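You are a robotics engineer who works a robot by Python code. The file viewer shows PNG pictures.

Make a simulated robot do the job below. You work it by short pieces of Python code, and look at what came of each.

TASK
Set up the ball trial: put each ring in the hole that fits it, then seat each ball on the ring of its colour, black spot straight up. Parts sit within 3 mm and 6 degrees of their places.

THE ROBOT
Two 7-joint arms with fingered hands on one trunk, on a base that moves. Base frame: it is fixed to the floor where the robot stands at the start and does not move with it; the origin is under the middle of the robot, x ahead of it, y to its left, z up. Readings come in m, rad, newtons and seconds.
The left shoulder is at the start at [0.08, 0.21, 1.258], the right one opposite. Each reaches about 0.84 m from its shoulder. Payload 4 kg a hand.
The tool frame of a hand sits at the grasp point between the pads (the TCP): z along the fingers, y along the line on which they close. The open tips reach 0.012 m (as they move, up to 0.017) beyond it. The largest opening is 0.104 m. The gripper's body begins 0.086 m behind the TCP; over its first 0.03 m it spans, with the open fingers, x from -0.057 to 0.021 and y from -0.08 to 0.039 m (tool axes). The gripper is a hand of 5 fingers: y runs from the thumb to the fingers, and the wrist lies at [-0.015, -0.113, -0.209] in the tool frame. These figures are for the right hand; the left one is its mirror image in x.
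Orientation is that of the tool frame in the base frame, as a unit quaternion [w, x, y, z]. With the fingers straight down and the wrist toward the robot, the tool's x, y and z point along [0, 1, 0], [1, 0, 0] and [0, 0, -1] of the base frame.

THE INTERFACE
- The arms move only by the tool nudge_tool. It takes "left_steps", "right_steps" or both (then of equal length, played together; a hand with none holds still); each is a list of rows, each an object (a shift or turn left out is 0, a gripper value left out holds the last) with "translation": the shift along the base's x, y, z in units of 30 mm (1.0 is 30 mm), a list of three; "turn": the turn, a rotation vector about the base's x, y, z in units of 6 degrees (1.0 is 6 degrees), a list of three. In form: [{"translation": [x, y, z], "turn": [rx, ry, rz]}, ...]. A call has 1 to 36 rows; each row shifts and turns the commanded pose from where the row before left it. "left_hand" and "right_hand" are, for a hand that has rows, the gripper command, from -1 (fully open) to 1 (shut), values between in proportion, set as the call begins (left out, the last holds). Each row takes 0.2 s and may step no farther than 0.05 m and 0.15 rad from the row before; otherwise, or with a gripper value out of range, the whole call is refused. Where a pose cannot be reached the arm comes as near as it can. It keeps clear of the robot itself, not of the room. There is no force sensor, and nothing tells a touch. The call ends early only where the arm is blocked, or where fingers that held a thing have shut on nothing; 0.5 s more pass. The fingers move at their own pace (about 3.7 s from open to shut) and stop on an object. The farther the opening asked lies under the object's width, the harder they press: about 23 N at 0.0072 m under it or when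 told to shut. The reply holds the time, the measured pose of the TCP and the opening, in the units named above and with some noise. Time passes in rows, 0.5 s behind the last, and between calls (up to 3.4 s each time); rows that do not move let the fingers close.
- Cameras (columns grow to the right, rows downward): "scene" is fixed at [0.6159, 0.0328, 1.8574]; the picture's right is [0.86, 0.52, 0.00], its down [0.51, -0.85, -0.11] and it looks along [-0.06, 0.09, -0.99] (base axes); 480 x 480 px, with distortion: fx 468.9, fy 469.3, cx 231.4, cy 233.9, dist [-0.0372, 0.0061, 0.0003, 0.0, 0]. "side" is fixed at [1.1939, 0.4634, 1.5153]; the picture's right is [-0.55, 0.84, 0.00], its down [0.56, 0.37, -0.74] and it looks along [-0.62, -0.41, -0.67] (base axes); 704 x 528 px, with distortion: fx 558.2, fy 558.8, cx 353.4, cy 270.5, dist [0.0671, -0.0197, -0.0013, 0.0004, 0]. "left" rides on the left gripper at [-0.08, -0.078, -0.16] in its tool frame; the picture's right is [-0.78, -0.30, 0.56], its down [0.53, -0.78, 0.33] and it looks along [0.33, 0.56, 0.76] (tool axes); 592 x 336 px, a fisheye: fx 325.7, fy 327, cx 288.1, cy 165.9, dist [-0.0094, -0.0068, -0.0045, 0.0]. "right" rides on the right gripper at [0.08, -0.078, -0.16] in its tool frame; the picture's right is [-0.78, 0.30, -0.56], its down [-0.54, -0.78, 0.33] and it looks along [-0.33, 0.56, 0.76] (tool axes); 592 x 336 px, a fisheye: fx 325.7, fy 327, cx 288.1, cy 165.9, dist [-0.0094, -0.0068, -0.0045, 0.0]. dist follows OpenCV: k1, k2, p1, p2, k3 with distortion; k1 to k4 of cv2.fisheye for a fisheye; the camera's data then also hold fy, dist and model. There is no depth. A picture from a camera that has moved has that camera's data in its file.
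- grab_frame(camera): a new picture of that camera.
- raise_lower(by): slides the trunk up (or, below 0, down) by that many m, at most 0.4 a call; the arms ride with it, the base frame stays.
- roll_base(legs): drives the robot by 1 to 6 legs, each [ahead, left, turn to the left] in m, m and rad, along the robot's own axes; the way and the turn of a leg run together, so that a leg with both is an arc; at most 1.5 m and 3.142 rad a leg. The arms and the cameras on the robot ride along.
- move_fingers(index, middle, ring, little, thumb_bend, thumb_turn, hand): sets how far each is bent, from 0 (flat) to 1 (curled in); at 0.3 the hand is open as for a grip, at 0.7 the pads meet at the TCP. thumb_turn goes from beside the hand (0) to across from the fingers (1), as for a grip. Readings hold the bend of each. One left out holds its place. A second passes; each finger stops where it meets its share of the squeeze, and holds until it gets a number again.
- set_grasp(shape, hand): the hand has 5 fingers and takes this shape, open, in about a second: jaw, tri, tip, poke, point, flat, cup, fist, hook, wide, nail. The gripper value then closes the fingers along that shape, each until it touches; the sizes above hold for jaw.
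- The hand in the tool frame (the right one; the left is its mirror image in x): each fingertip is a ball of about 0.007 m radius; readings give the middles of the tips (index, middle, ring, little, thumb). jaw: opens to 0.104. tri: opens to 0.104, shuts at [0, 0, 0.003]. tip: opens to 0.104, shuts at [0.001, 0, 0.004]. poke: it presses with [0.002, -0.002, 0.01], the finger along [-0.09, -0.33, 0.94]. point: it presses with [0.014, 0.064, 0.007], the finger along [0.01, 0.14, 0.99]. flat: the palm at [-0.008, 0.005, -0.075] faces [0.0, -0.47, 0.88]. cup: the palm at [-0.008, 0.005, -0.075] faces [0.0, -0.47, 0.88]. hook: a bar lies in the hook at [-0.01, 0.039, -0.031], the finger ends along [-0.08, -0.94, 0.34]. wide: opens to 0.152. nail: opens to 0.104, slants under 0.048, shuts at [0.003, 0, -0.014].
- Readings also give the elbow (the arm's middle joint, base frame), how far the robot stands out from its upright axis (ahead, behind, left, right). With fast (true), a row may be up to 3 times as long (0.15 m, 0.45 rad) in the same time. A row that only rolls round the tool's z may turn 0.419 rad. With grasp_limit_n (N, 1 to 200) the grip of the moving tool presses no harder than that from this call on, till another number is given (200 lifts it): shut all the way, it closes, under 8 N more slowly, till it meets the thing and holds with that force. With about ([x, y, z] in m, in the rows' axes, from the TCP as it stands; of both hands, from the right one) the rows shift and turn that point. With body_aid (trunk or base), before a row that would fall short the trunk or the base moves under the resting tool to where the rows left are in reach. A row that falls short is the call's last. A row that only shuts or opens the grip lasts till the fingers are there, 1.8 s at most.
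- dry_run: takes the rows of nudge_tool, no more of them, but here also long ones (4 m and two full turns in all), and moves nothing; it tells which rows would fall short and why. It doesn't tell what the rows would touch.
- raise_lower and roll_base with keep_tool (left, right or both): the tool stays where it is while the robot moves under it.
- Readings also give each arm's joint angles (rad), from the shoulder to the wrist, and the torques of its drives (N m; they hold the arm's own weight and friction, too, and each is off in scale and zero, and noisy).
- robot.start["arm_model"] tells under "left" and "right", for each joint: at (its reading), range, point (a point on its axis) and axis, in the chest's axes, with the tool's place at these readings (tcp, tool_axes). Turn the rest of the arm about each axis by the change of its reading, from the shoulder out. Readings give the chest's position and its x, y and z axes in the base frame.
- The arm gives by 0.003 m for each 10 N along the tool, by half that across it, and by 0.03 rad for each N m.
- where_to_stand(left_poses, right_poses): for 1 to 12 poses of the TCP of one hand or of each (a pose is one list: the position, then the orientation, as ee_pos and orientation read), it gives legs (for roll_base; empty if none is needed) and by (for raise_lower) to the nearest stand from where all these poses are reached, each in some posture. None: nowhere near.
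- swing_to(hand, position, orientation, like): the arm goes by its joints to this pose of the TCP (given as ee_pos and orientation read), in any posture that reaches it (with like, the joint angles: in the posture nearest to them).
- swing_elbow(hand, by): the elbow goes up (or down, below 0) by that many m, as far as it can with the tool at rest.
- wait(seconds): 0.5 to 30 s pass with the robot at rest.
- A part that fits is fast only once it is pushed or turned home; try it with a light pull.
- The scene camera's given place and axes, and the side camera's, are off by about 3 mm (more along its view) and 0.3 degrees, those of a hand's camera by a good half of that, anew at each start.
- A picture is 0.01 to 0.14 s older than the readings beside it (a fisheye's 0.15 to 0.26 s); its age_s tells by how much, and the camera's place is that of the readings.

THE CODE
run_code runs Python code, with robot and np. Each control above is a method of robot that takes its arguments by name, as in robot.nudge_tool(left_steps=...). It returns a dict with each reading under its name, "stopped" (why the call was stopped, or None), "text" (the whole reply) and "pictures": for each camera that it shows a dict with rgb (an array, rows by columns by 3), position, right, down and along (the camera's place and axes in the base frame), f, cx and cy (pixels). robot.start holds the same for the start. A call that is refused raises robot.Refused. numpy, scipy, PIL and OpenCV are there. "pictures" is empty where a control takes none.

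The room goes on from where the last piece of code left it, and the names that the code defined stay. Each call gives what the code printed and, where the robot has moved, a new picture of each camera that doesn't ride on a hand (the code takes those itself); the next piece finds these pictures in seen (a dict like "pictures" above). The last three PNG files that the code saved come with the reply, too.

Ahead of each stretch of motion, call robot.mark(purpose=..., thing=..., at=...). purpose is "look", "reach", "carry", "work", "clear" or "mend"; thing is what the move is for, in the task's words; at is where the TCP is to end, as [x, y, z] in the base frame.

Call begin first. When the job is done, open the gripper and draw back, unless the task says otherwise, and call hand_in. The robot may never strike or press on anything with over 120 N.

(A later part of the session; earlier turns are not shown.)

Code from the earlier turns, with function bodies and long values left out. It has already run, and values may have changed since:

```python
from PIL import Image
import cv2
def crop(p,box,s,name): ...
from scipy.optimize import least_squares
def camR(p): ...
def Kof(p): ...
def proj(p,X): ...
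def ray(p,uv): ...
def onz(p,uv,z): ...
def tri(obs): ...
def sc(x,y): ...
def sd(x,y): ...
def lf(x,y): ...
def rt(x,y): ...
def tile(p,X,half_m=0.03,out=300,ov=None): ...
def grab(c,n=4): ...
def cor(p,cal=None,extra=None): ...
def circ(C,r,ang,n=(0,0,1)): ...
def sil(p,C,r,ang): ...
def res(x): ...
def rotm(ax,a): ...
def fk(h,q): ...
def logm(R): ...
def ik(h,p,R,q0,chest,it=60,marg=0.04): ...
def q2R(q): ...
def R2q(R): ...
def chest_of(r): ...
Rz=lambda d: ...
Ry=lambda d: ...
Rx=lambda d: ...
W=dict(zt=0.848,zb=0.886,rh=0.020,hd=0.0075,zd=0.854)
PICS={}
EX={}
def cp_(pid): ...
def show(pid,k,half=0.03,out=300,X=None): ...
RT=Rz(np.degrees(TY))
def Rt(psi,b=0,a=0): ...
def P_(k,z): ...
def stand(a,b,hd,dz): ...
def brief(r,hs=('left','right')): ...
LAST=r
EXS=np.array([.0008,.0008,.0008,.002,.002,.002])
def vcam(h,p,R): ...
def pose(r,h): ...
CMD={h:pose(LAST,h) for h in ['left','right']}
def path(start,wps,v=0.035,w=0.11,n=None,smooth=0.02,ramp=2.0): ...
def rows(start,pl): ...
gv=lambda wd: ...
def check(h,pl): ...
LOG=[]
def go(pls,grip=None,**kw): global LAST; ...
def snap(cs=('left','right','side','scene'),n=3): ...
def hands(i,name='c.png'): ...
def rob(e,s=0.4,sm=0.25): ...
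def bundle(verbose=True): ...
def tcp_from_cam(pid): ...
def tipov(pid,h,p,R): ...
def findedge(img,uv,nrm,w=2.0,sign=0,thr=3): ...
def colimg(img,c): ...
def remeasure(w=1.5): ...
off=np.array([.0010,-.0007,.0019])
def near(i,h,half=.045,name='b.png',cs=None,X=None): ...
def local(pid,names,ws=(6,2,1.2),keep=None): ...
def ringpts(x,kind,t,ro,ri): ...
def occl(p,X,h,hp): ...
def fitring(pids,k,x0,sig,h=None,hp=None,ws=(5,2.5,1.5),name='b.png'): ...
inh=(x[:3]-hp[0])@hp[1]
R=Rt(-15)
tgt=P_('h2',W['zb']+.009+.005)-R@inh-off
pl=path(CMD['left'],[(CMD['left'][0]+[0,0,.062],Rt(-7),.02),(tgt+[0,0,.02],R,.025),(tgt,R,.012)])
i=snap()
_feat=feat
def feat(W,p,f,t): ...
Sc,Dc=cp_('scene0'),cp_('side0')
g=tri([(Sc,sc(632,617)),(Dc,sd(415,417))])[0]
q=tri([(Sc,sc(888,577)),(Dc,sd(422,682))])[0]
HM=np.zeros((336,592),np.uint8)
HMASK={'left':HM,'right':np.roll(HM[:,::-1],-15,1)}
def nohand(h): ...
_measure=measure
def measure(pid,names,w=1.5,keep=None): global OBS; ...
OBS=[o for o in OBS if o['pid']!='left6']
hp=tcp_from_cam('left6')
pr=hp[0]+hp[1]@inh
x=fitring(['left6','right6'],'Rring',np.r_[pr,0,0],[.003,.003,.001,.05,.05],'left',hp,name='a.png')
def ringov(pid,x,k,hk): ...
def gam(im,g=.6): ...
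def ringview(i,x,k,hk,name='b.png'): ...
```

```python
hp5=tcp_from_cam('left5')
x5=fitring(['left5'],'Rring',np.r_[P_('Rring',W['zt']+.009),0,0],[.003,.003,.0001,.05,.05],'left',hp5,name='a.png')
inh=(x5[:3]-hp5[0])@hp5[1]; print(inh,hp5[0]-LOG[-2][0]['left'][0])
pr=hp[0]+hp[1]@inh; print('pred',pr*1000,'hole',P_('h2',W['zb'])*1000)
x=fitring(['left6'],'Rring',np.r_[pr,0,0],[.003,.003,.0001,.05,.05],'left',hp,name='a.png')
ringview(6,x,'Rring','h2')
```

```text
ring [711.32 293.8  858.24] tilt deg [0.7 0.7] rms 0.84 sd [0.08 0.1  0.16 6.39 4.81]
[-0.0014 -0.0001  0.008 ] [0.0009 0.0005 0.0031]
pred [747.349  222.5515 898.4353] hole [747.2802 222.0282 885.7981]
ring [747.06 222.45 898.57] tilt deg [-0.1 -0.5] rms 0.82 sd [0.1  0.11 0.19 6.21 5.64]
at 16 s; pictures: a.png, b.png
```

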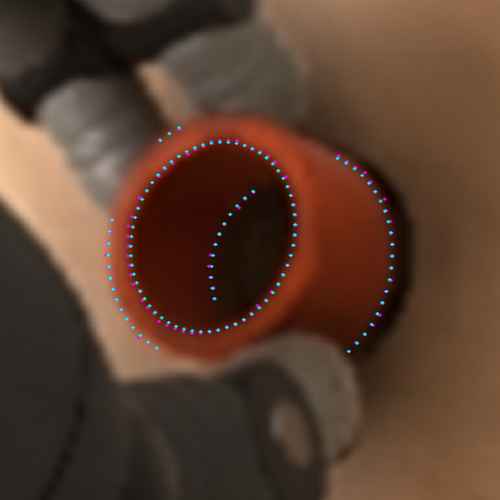

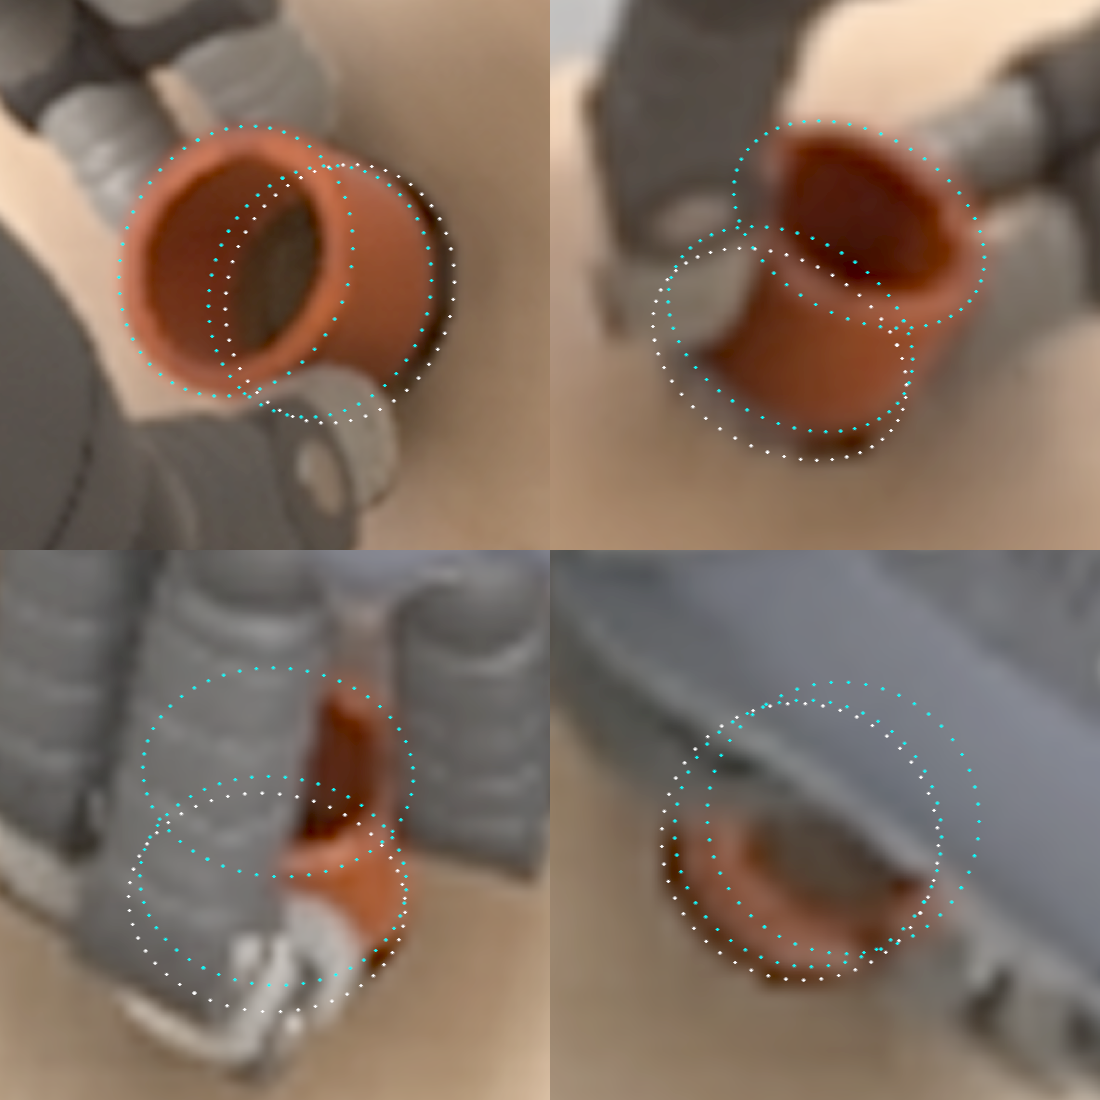

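```python
p0,R0=CMD['left']
go({'left':path(CMD['left'],[(p0+[.0002,-.00055,-.002],R0),(p0+[.0002,-.00055,-.0085],R0)],v=.003,ramp=1)}); i=snap()
LM=['h1','c2c3','c3c4','G','Q']
local('left%d'%i,LM); hp=tcp_from_cam('left%d'%i); print('tcp',hp[0],hp[0]-CMD['left'][0])
local('right%d'%i,['h1','gring','c4c1','G','Q'])
pr=hp[0]+hp[1]@inh; print('pred',pr,'hole',P_('h2',W['zb']))
x=fitring(['left%d'%i],'Rring',np.r_[pr,0,0],[.003,.003,.0003,.05,.05],'left',hp,name='a.png'); ringview(i,x,'Rring','h2')
```

```text
left err mm [ 0.1 -2.   3.4] deg [-0.24 -0.09  0.11]
t 16.8 stopped None
left [0.7471, 0.2218, 0.8998] [0.002, 0.683, 0.73, -0.001] w 0.0208 bend [0.62, 0.63, 1.0, 1.0, 0.61, 1.0]
  tips [[-0.0093, 0.017, 0.0046], [0.0095, 0.0154, 0.0037], [0.0249, -0.0041, -0.0651], [0.0368, -0.0056, -0.0696], [-0.0004, -0.0214, 0.0025]]
  q [-0.288, 1.007, -0.78, 0.759, 0.438, -0.976, 0.337] elbow [0.3405, 0.3044, 1.0873] tau [-0.39, 13.33, 0.68, 3.79, 0.22, 0.55, 0.04]
snap 7
left7 EX [ 1.64 -1.34 -0.37  1.   -0.02  1.28] n 172 rms 0.64
tcp [0.7476 0.2227 0.9009] [ 0.0007 -0.001   0.0045]
right7 EX [-0.74  0.23 -0.8  -0.34 -1.59  0.17] n 283 rms 0.67
pred [0.7476 0.2213 0.8928] hole [0.7473 0.222  0.8858]
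ring [746.93 221.59 893.12] tilt deg [ 0.4 -1.5] rms 0.95 sd [0.19 0.21 0.37 7.02 6.32]
at 17 s; pictures: scene, side, a.png, b.png
```

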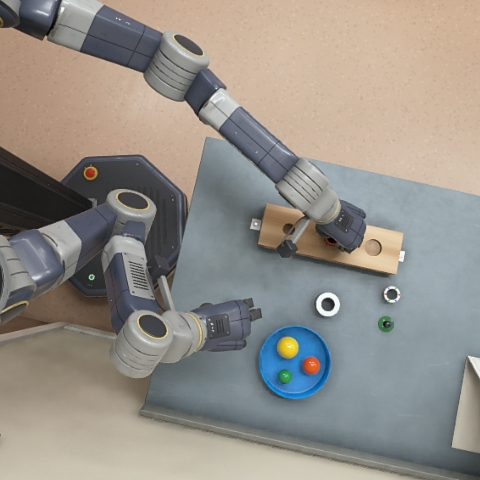

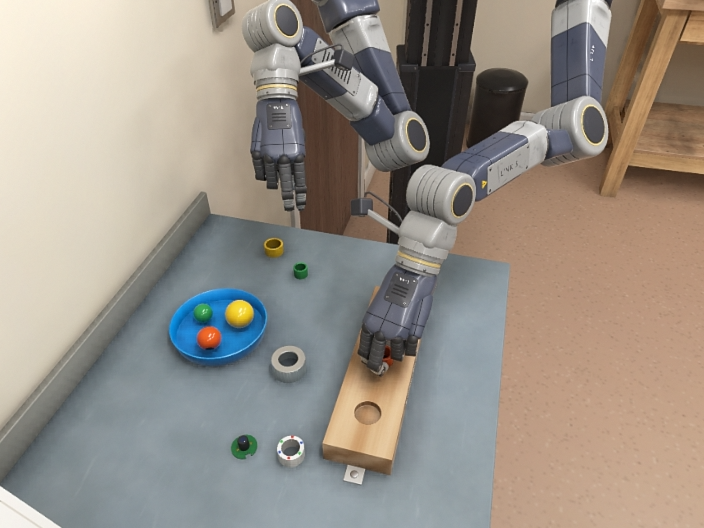

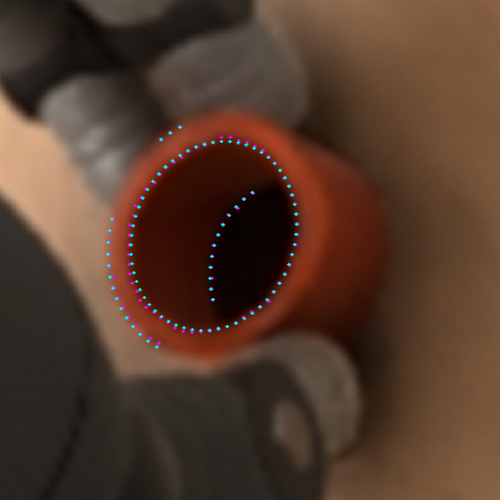

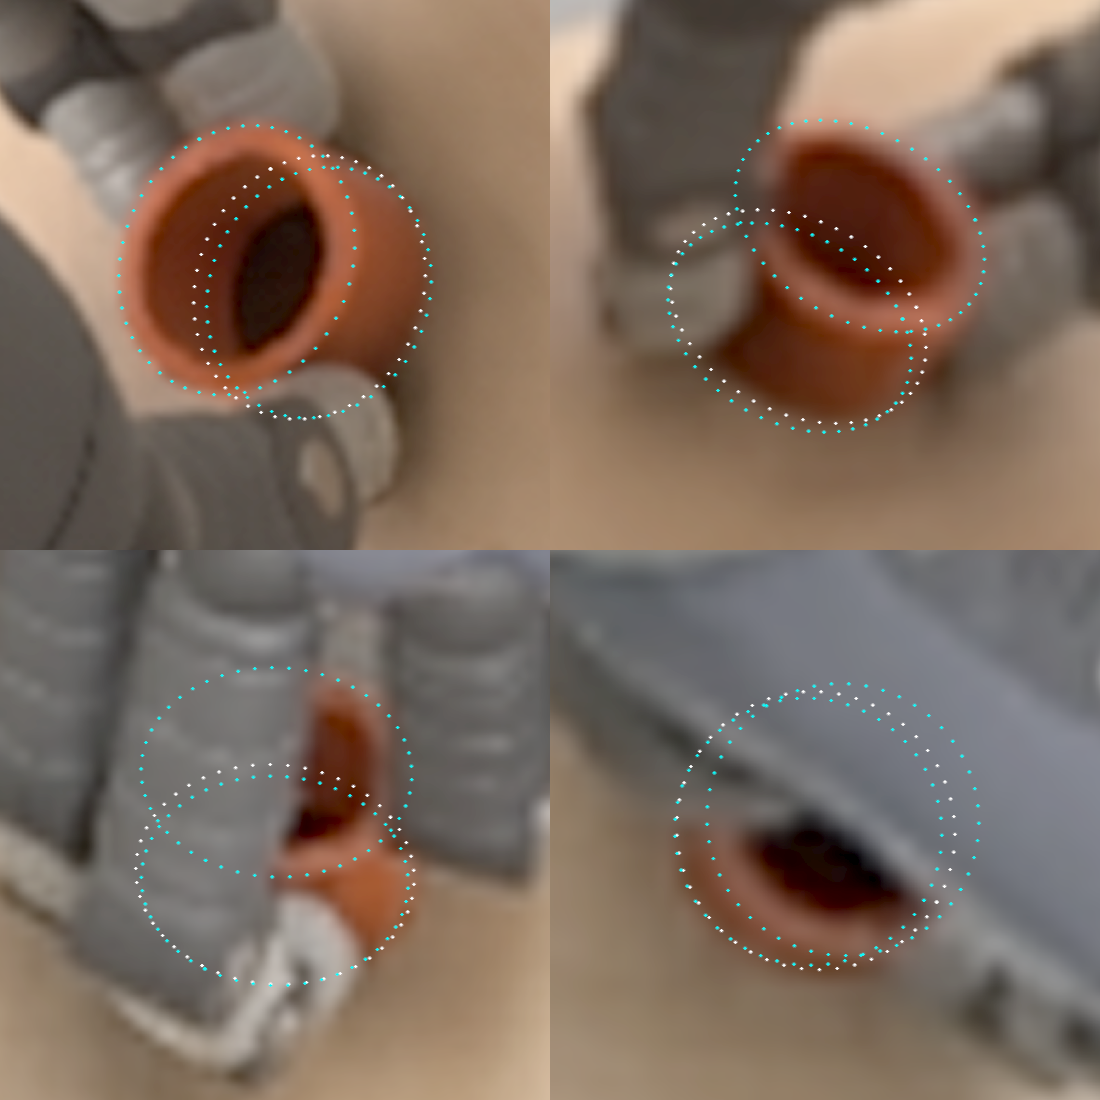

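```python
i=snap(n=10)
local('left%d'%i,LM); hp=tcp_from_cam('left%d'%i); print('tcp',hp[0],hp[0]-CMD['left'][0]); local('right%d'%i,['h1','gring','c4c1','G','Q'])
def cr(pid,box,s,g=.55): return gam(cv2.resize(PICS[pid]['rgb'][box[1]:box[3],box[0]:box[2]],None,fx=s,fy=s,interpolation=cv2.INTER_CUBIC),g)
Image.fromarray(np.hstack([cr(p_,(265,180,345,275),7) for p_ in ['left5','left6','left8']])).save('a.png')
Image.fromarray(np.vstack([np.hstack([gam(tile(cp_(c+str(j)),P_('h2',.892),.03,500,[(proj(cp_(c+str(j)),feat(W,None,('hole','h2'),np.linspace(0,6.28,30))),(255,255,255))])) for j in (2,6,8)]) for c in ['scene','side','right']])).save('b.png')
def force(h,r0,r1):
    ch=chest_of(r1); t,R,pts,axs=fk(h,r1[h+'_joint angles']); J=np.cross(axs,t-pts); dt=np.array(r1[h+'_joint torques'])-np.array(r0[h+'_joint torques']); w=1/np.array([.15,.3,.15,.25,.08,.08,.05])
    return ch[1]@np.linalg.lstsq(-J*w[:,None],dt*w,rcond=None)[0]
print(force('left',LOG[-2][1],LOG[-1][1]))
```

```text
snap 8
left8 EX [ 1.68 -1.39 -0.39  1.12  0.19  1.09] n 172 rms 0.65
tcp [0.7476 0.2227 0.9009] [ 0.0007 -0.0011  0.0045]
right8 EX [-0.73  0.23 -0.8  -0.35 -1.56  0.11] n 284 rms 0.7
[-1.2088  1.1079  4.5988]
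at 17 s; pictures: a.png, b.png
```

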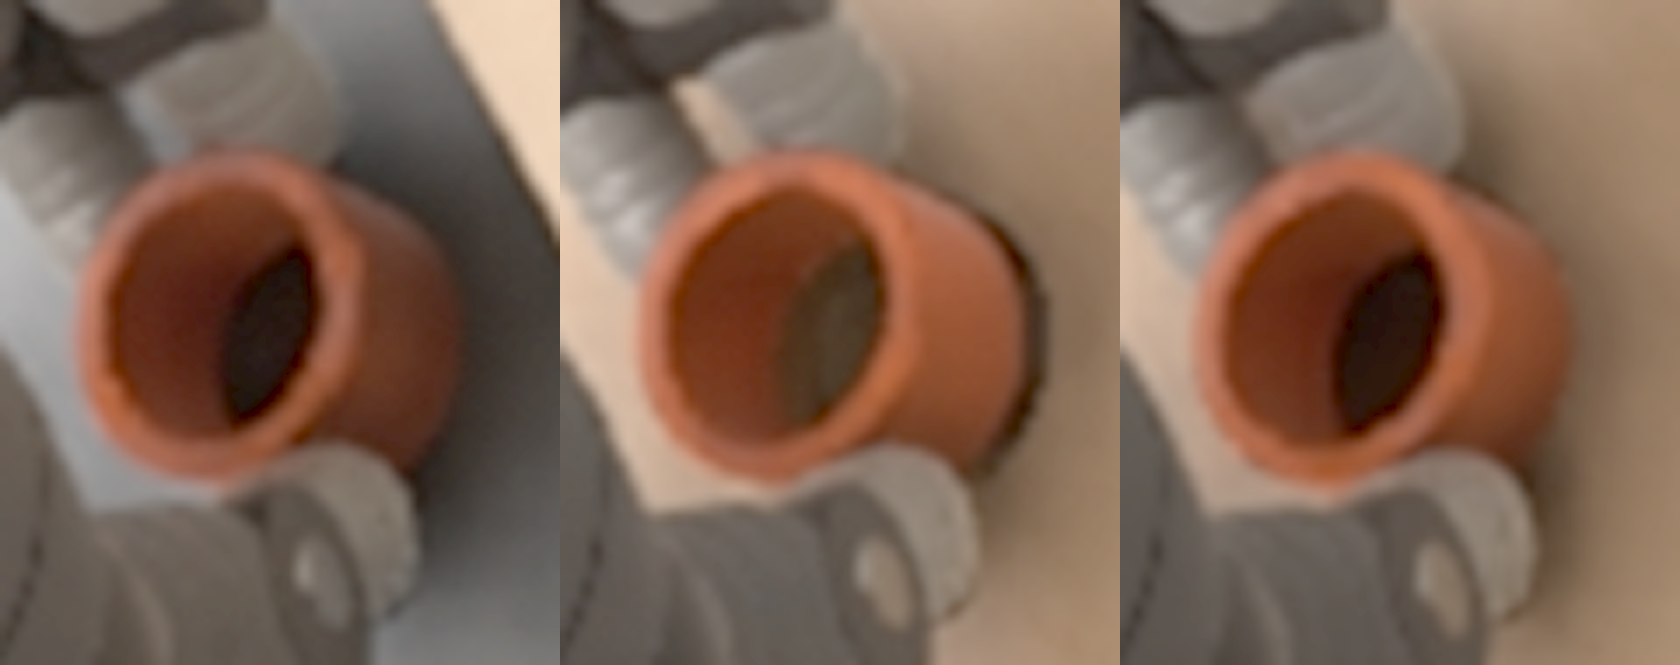

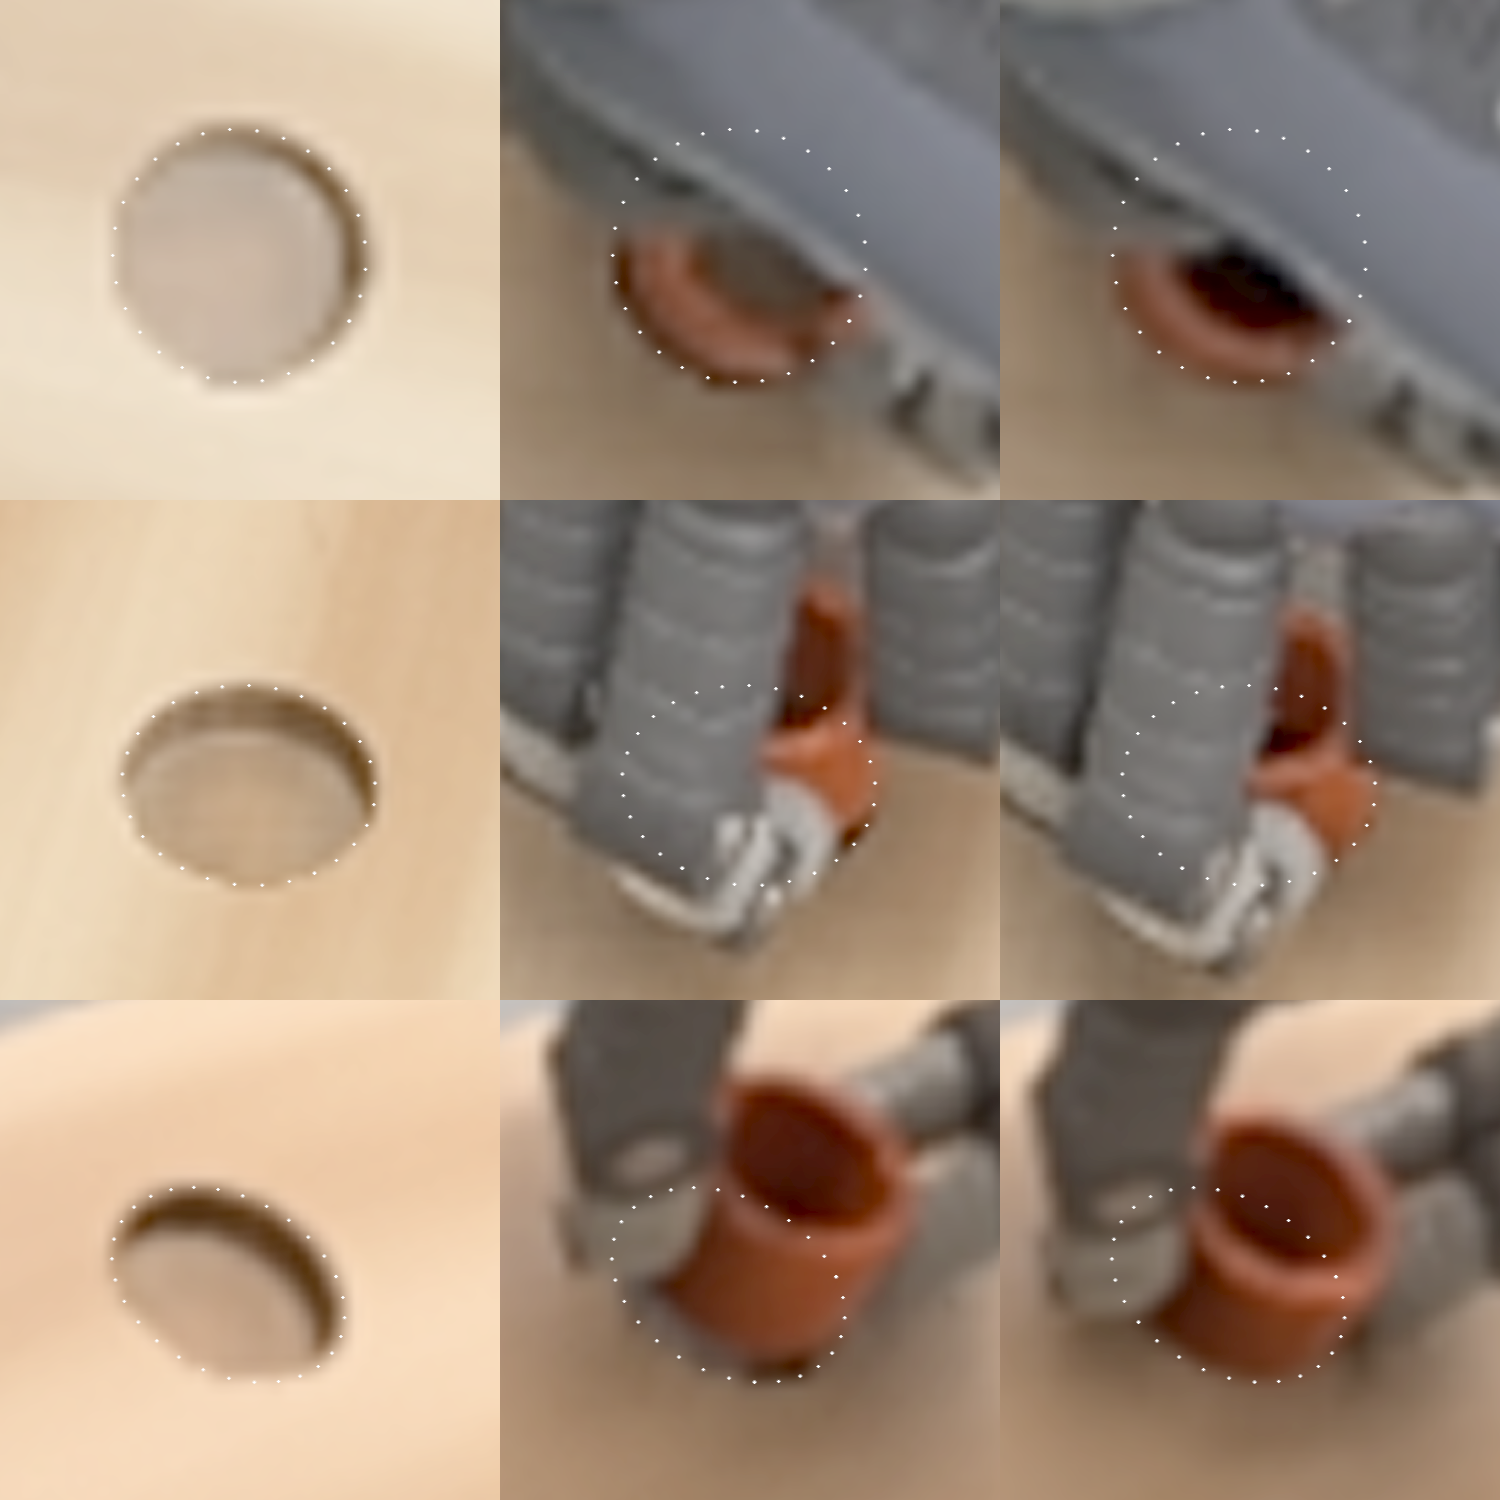

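```python
robot.mark(purpose='work',thing='red ring',at=[0.7478,0.2233,0.897])
p0,R0=CMD['left']; rfree=LOG[-2][1]
go({'left':[(p0+[.0002,.0007,0],R0),(p0+[.0002,.0008,-.0008],R0),(p0+[.0002,.0008,-.0015],R0)]}); i=snap()
local('left%d'%i,LM); hp=tcp_from_cam('left%d'%i); print('tcp',hp[0],hp[0]-CMD['left'][0]); local('right%d'%i,['h1','gring','c4c1','G','Q'])
print(force('left',rfree,LAST))
pr=hp[0]+hp[1]@inh; print('pred',pr,'hole',P_('h2',W['zb']))
x=fitring(['left%d'%i],'Rring',np.r_[pr,0,0],[.003,.003,.0003,.05,.05],'left',hp,name='a.png'); ringview(i,x,'Rring','h2')
```

```text
left err mm [-0.2 -1.7  4.5] deg [-0.24 -0.09  0.11]
t 17.7 stopped None
left [0.747, 0.2229, 0.8994] [0.002, 0.683, 0.73, -0.001] w 0.0212 bend [0.62, 0.63, 1.0, 1.0, 0.6, 1.0]
  tips [[-0.0093, 0.017, 0.0046], [0.0095, 0.0154, 0.0037], [0.0249, -0.0041, -0.0651], [0.0368, -0.0056, -0.0696], [-0.0009, -0.0206, 0.0032]]
  q [-0.288, 1.007, -0.78, 0.757, 0.438, -0.972, 0.333] elbow [0.3405, 0.3044, 1.0873] tau [-0.37, 11.91, 0.55, 2.34, 0.1, 0.46, 0.0]
snap 9
left9 EX [ 0.09 -1.08 -0.01  1.04  1.67  0.01] n 174 rms 0.67
tcp [0.7477 0.2236 0.9008] [ 0.0005 -0.001   0.0059]
right9 EX [-0.73 -0.12 -0.34  0.44 -1.26  0.55] n 283 rms 0.69
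[-3.0393  0.8231  8.1761]
pred [0.7477 0.2222 0.8927] hole [0.7473 0.222  0.8858]
ring [746.5  221.35 893.88] tilt deg [0.6 1.1] rms 0.92 sd [0.25 0.3  0.54 6.93 6.87]
at 18 s; pictures: scene, side, a.png, b.png
```

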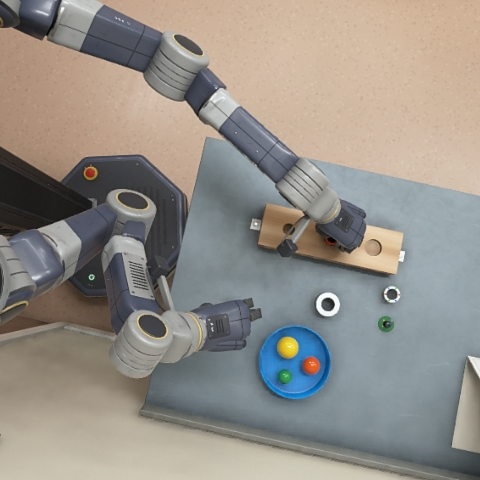

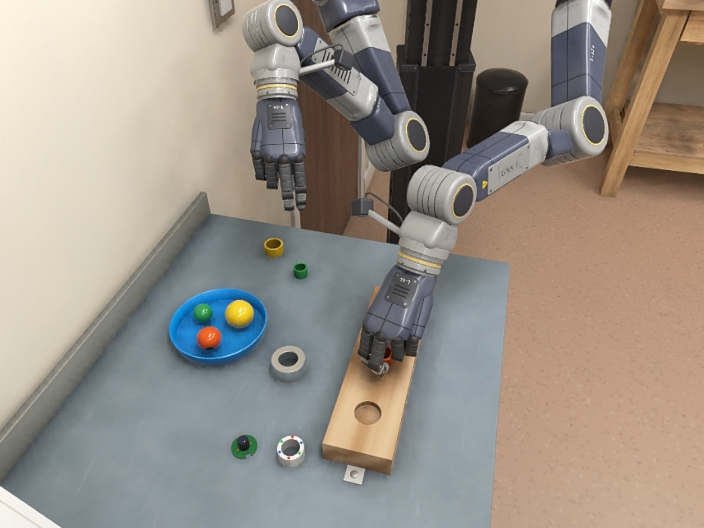

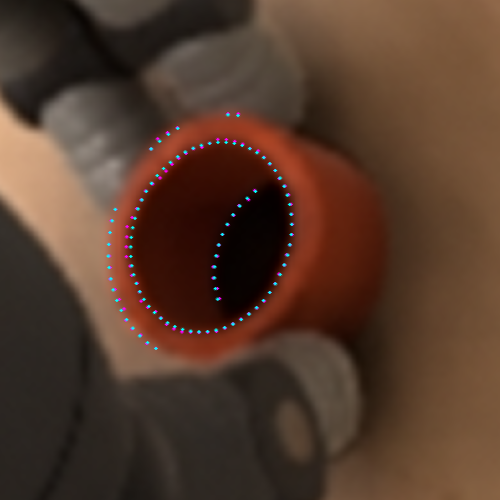

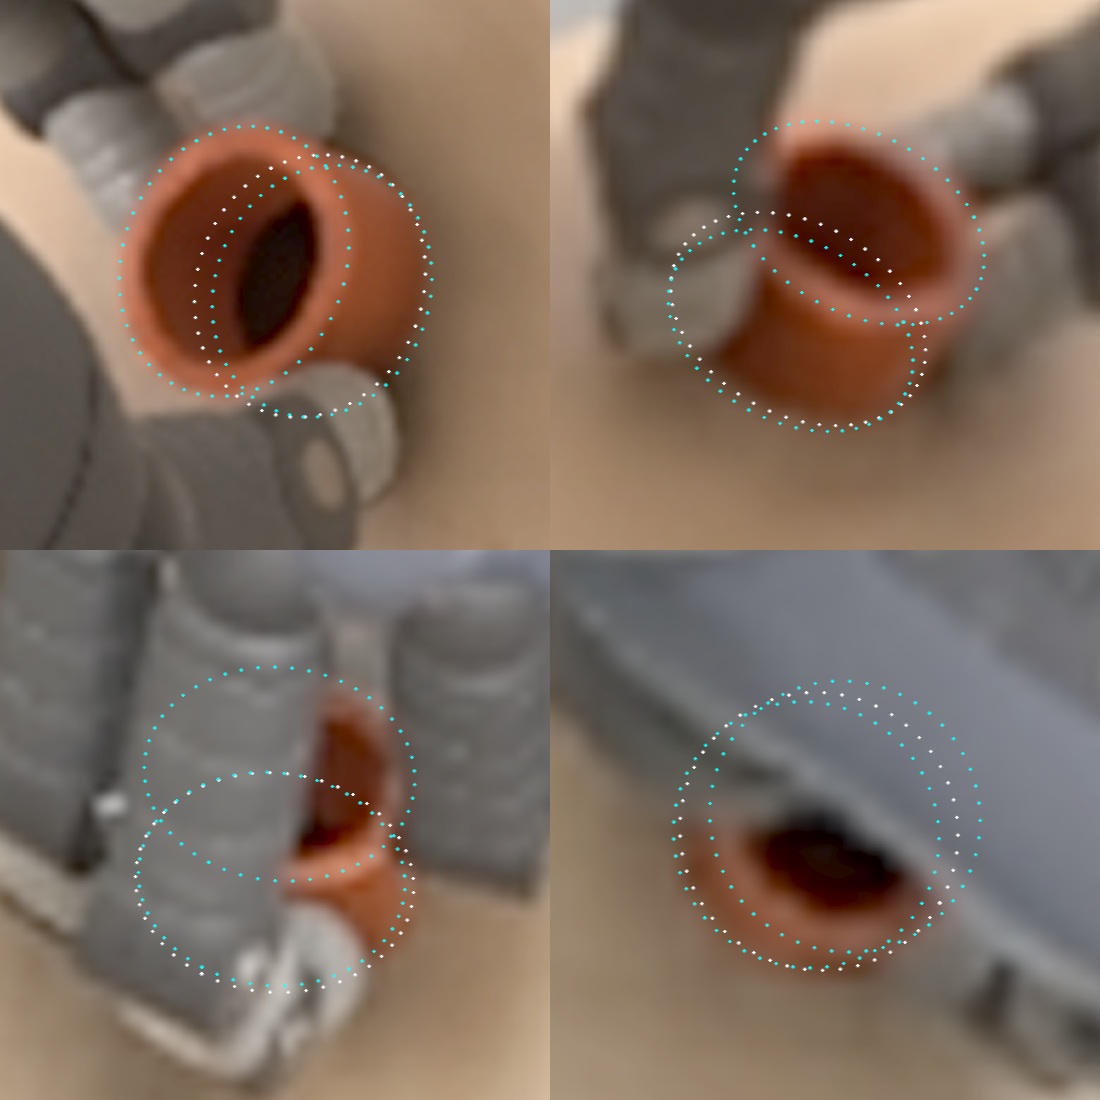

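```python
robot.mark(purpose='clear',thing='red ring',at=[0.7478,0.2233,0.901])
p0,R0=CMD['left']
go({'left':[(p0+[.0003,0,.002],R0),(p0+[.0003,0,.0035],R0),(p0+[.0003,0,.0035],R0),(p0+[.0003,0,.0035],R0)]},{'left':gv(.038)}); i=snap()
local('left%d'%i,LM); hp=tcp_from_cam('left%d'%i); print('tcp',hp[0],hp[0]-CMD['left'][0]); local('right%d'%i,['h1','gring','c4c1','G','Q'])
print(force('left',rfree,LAST))
near(i,'left',half=.035,X=P_('h2',.892))
```

```text
left err mm [ 0.5 -1.   1.7] deg [-0.24 -0.25  0.27]
t 19.0 stopped None
left [0.748, 0.2236, 0.9001] [0.003, 0.682, 0.731, 0.0] w 0.0436 bend [0.53, 0.54, 0.98, 0.97, 0.54, 1.0]
  tips [[-0.008, 0.029, 0.0045], [0.0095, 0.0268, 0.0038], [0.025, -0.0062, -0.0592], [0.0363, -0.0087, -0.064], [0.0009, -0.0306, 0.0043]]
  q [-0.288, 1.009, -0.778, 0.756, 0.438, -0.972, 0.333] elbow [0.3395, 0.3089, 1.0866] tau [0.32, 14.6, 1.06, 4.49, -0.11, 0.68, 0.05]
snap 10
left10 EX [ -4.49  -0.29  -0.76  -0.35 -13.98  -2.79] n 153 rms 1.22
tcp [0.7492 0.226  0.9016] [0.0017 0.0014 0.0033]
right10 EX [-0.46  0.06 -0.06  0.09 -0.65  0.38] n 281 rms 0.65
[-0.9384 -0.03    2.2246]
at 19 s; pictures: scene, side, b.png
```

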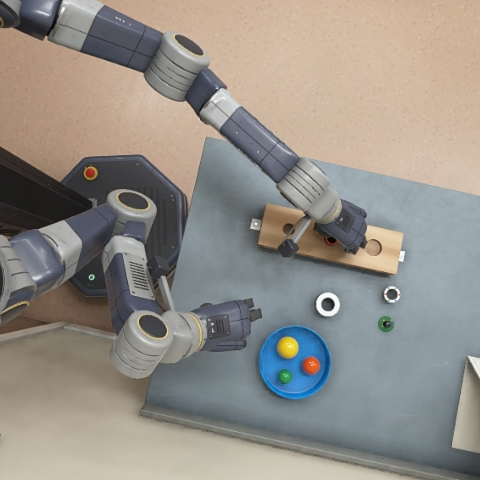

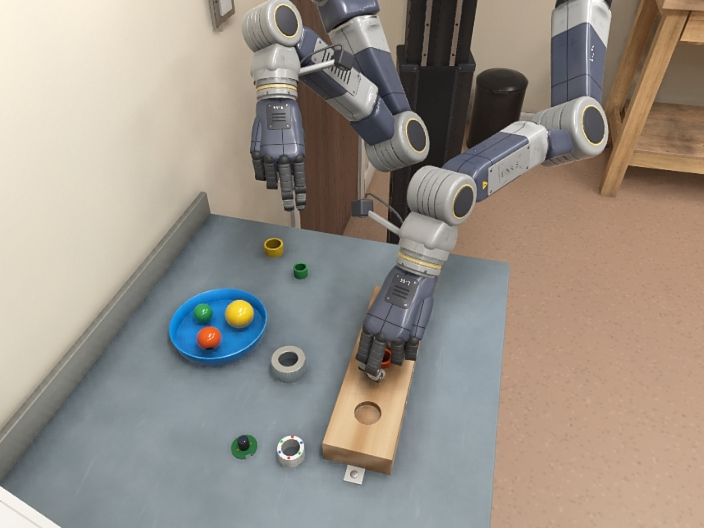

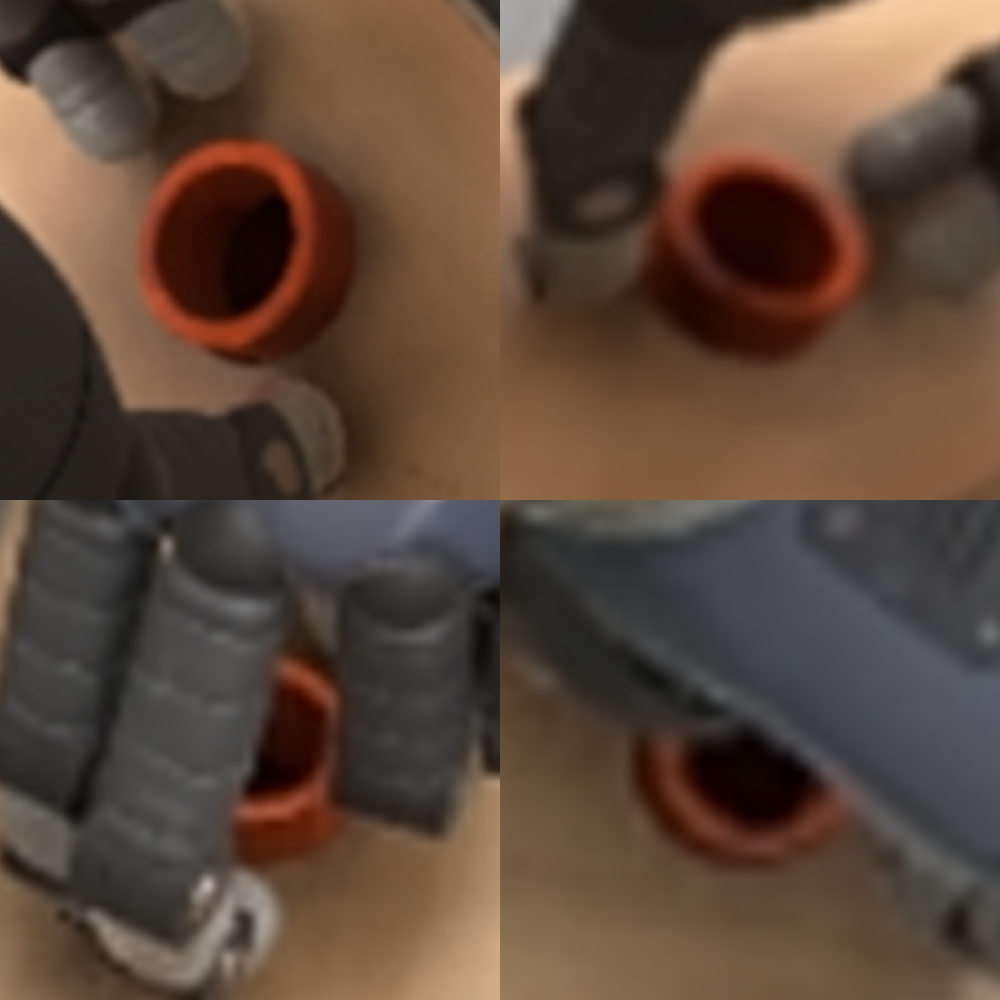

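```python
def local(pid,names,ws=(6,2,1.2),keep=None,guess=None):
    global OBS
    best=None; starts=[np.zeros(6)]+[np.r_[0,0,0,a,b,0]*.007 for a,b in [(1,0),(-1,0),(0,1),(0,-1)]]
    for s0 in starts:
        EX[pid]=s0.copy()
        for w in ws:
            measure(pid,names,w if w<6 else 4,keep); ob_=[o for o in OBS if o['pid']==pid]
            p=cp_(pid); X=np.concatenate([feat(W,p,o['f'],o['t']) for o in ob_]); U=np.concatenate([o['uv'] for o in ob_]); N=np.concatenate([o['n'] for o in ob_])
            def res(x): return np.r_[((proj(cor(PICS[pid],extra=x),X)-U)*N).sum(1)/.4,x/EXS]
            o=least_squares(res,EX[pid],x_scale=.001,loss='soft_l1'); EX[pid]=o.x
        sc_=np.exp(-o.fun[:-6]**2/2).sum()-(o.fun[-6:]**2).sum()/2
        if best is None or sc_>best[0]: best=(sc_,o,ob_)
    sc_,o,ob_=best; EX[pid]=o.x; OBS=[q for q in OBS if q['pid']!=pid]+ob_
    print(pid,'EX',np.round(o.x*1000,2),'n',len(o.fun),'rms',np.std(o.fun).round(2))
local('left10',LM); hp=tcp_from_cam('left10'); print('tcp',hp[0],hp[0]-CMD['left'][0])
x=fitring(['left10','right10'],'Rring',np.r_[P_('h2',W['zb']+.001),0,0],[.001,.001,.003,.05,.05],'left',hp,name='a.png')
from scipy.ndimage import distance_transform_edt
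free=np.pad(1-HMASK['left'],1); DT=distance_transform_edt(free)[1:-1,1:-1]
def marg(uv):
    return np.array([DT[int(v),int(u)] if 0<=u<591 and 0<=v<335 else -1 for u,v in uv])
HPTS=np.array([[0,.04,.01],[0,-.04,.01],[-.024,.06,-.04],[.058,.04,-.04],[-.11,-.078,-.16],[-.08,-.05,-.16],[-.08,-.078,-.13],[-.035,-.113,-.209]])
targets=[P_('h1',.89),P_('h3',.89),P_('h1',.96),P_('h3',.97),P_('c1',.886),P_('c2',.886),P_('c3',.886),P_('c4',.886),P_('yball',.93),P_('G',.87)]
c=[]
for psi in range(-90,-10,15):
  for pit in (0,-15,-30,-45):
    for rol in (-30,-15,0,15):
      for a in (.55,.6,.65,.7):
        for z in (.95,1.0,1.05):
          R=Rt(psi,rol,pit); b=.225-(HPTS@R.T@RT)[:,1].min(); p=RT@[a,b,z]; v=vcam('left',p,R); m=marg(proj(v,targets)).min()
          if m>14: c.append((np.linalg.norm(v['position']-P_('h2',.9))+.03*np.linalg.norm(logm(R@CMD['left'][1].T)),psi,rol,pit,a,round(b,3),z,round(m),(v['position']@RT).round(2)))
c.sort(key=lambda t:t[0]); n_=0
for t in c:
    q,n,pts=ik('left',RT@t[4:7],Rt(*t[1:4]),LAST['left_joint angles'],chest_of(LAST))
    if n<.001 and q[3]>.4:
        print(t,q.round(2),pts[3].round(2)); n_+=1
        if n_>12: break
```

```text
left10 EX [-0.36 -1.22 -0.59  2.79 -0.63  1.12] n 172 rms 0.72
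tcp [0.7491 0.2245 0.9007] [ 0.0017 -0.0001  0.0023]
ring [747.63 221.38 888.08] tilt deg [0.5 0.1] rms 0.74 sd [0.14 0.16 0.28 6.01 5.9 ]
(np.float64(0.4484834564473258), -30, -30, -15, 0.7, np.float64(0.245), 0.95, 15, array([0.6 , 0.3 , 1.11])) [ 0.51  0.87 -0.6   0.88  1.41 -1.31 -0.68] [0.2  0.41 1.05]
(np.float64(0.4512246425786241), -30, -30, -30, 0.7, np.float64(0.24), 0.95, 29, array([0.56, 0.3 , 1.08])) [ 0.63  0.7  -0.67  1.04  1.57 -1.11 -0.78] [0.16 0.39 1.02]
(np.float64(0.45161967967440575), -15, -30, -15, 0.7, np.float64(0.235), 1.0, 20, array([0.59, 0.26, 1.16])) [ 0.55  0.74 -0.56  1.27  1.15 -1.22 -0.25] [0.18 0.39 1.03]
(np.float64(0.46714422562936075), -45, -15, -30, 0.7, np.float64(0.252), 0.95, 16, array([0.56, 0.32, 1.07])) [ 0.61  0.85 -0.73  0.87  1.69 -1.25 -1.15] [0.18 0.42 1.05]
(np.float64(0.46920752129571114), -45, 0, -45, 0.7, np.float64(0.252), 0.95, 20, array([0.52, 0.31, 1.01])) [ 0.84  0.83 -1.18  0.95  2.28 -1.   -1.67] [0.12 0.43 1.05]
(np.float64(0.47003330053574655), -30, -15, -45, 0.65, np.float64(0.238), 0.95, 24, array([0.47, 0.27, 1.03])) [ 1.07  0.44 -1.03  1.37  1.74 -0.91 -1.16] [0.08 0.33 0.98]
(np.float64(0.4716677937870535), -45, -15, -45, 0.7, np.float64(0.246), 0.95, 37, array([0.54, 0.32, 1.03])) [ 0.7   0.77 -0.89  0.85  2.07 -1.14 -1.4 ] [0.15 0.41 1.04]
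(np.float64(0.4740557573420692), -30, -30, -30, 0.7, np.float64(0.24), 1.0, 40, array([0.56, 0.3 , 1.13])) [ 0.63  0.73 -0.61  1.14  1.5  -1.17 -0.63] [0.16 0.4  1.03]
(np.float64(0.47458216360856137), -30, -30, -15, 0.7, np.float64(0.245), 1.0, 49, array([0.6 , 0.3 , 1.16])) [ 0.51  0.91 -0.56  0.97  1.38 -1.38 -0.56] [0.2  0.42 1.06]
(np.float64(0.47596978744163243), -15, -30, -15, 0.65, np.float64(0.235), 1.0, 43, array([0.54, 0.26, 1.16])) [ 0.67  0.61 -0.58  1.47  1.13 -1.31 -0.22] [0.15 0.37 1.  ]
(np.float64(0.47821048025143653), -45, -30, -30, 0.7, np.float64(0.249), 0.95, 27, array([0.58, 0.34, 1.08])) [ 0.51  0.92 -0.64  0.63  1.74 -1.37 -1.06] [0.2  0.43 1.07]
(np.float64(0.4783986236172566), -45, -30, -45, 0.7, np.float64(0.242), 0.95, 25, array([0.55, 0.33, 1.04])) [ 0.61  0.78 -0.72  0.74  2.   -1.24 -1.19] [0.17 0.41 1.04]
(np.float64(0.4784936349330789), -30, -30, -30, 0.65, np.float64(0.24), 0.95, 55, array([0.51, 0.3 , 1.08])) [ 0.78  0.56 -0.69  1.25  1.49 -1.19 -0.73] [0.13 0.36 1.  ]
at 19 s; pictures: a.png
```

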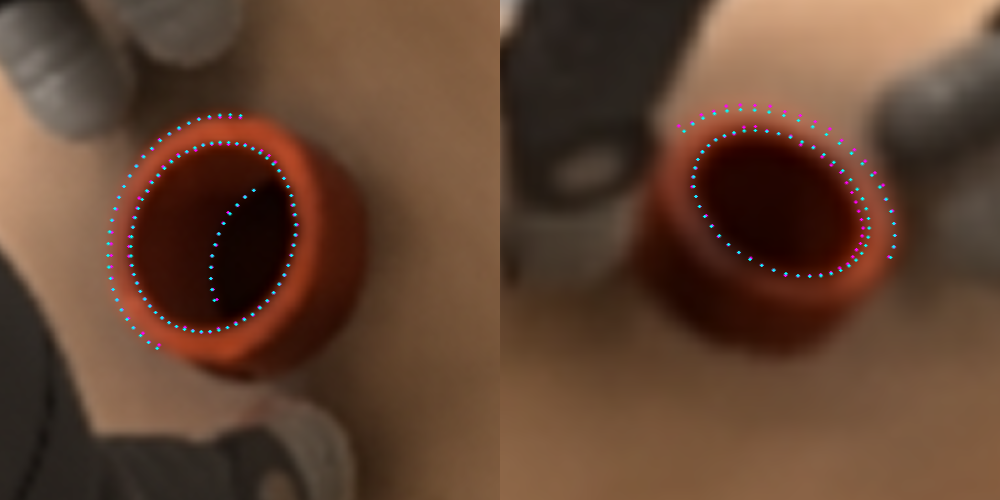

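```python
restL=(RT@np.array([.72,.245,.96]),Rt(-30,-30,-15))
plL=path(CMD['left'],[(CMD['left'][0]+[0,0,.045],CMD['left'][1],.02),restL]); check('left',plL)
plR=path(CMD['right'],[(P_('gring',.898),Rt(20))],n=len(plL)); check('right',plR)
robot.mark(purpose='reach',thing='green ring',at=P_('gring',.868).tolist())
go({'left':plL,'right':plR}); i=snap(); hands(i)
```

```text
left 13 rows; ik worst 0.0002 q [ 0.4   0.91 -0.42  0.78  1.31 -1.35 -0.71] elbow min b,z 0.176 1.046
every row is in reach
right 13 rows; ik worst 0.0002 q [-1.13  0.53  1.88  2.09  0.02 -1.52 -0.98] elbow min b,z -0.083 1.001
every row is in reach
left err mm [ 144.6 -238.5  -31.1] deg [30.57 12.59 10.94]
right err mm [ -0.7  -0.5 111.9] deg [0.   0.   0.12]
t 19.9 stopped stopped in row 3 (left hand): the held thing left the tool; the commanded pose is now the measured one
left [0.748, 0.2244, 0.9289] [0.002, 0.682, 0.731, 0.0] w 0.0374 bend [0.56, 0.56, 0.95, 0.96, 0.56, 1.0]
  tips [[-0.0093, 0.0249, 0.0041], [0.0094, 0.026, 0.0045], [0.025, -0.0069, -0.0553], [0.0367, -0.0079, -0.0617], [-0.0001, -0.0274, 0.0026]]
  q [-0.272, 1.035, -0.766, 0.817, 0.443, -1.052, 0.335] elbow [0.3426, 0.3087, 1.0937] tau [-0.06, 16.56, 1.74, 4.61, 0.01, 0.75, 0.04]
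right [0.6353, -0.0129, 1.0099] [0.0, 0.432, 0.902, 0.0] w 0.0398 bend [0.55, 0.54, 0.95, 0.96, 0.55, 1.0]
  tips [[0.0089, 0.0261, 0.0035], [-0.0075, 0.0269, 0.0034], [-0.0248, -0.0069, -0.0549], [-0.0368, -0.0081, -0.0621], [0.0002, -0.0282, 0.0034]]
  q [-0.628, 0.602, 1.227, 2.262, -0.138, -1.97, -0.862] elbow [0.3811, 0.0297, 1.0074] tau [1.44, 7.27, -2.33, 1.86, 0.47, 0.41, 0.26]
time: 19.9
left_ee_pos: [0.748, 0.2244, 0.9289]
left_orientation: [0.002, 0.682, 0.731, 0.0]
left_gripper_width: 0.0374
left_shape: tri
left_bend: [0.56, 0.56, 0.95, 0.96, 0.56, 1.0]
left_fingertips: [[-0.0093, 0.0249, 0.0041], [0.0094, 0.026, 0.0045], [0.025, -0.0069, -0.0553], [0.0367, -0.0079, -0.0617], [-0.0001, -0.0274, 0.0026]]
left_joint angles: [-0.272, 1.035, -0.766, 0.817, 0.443, -1.052, 0.335]
left_joint torques: [-0.06, 16.56, 1.74, 4.61, 0.01, 0.75, 0.04]
left_elbow: [0.3426, 0.3087
snap 11
at 20 s; pictures: scene, side, c.png
```

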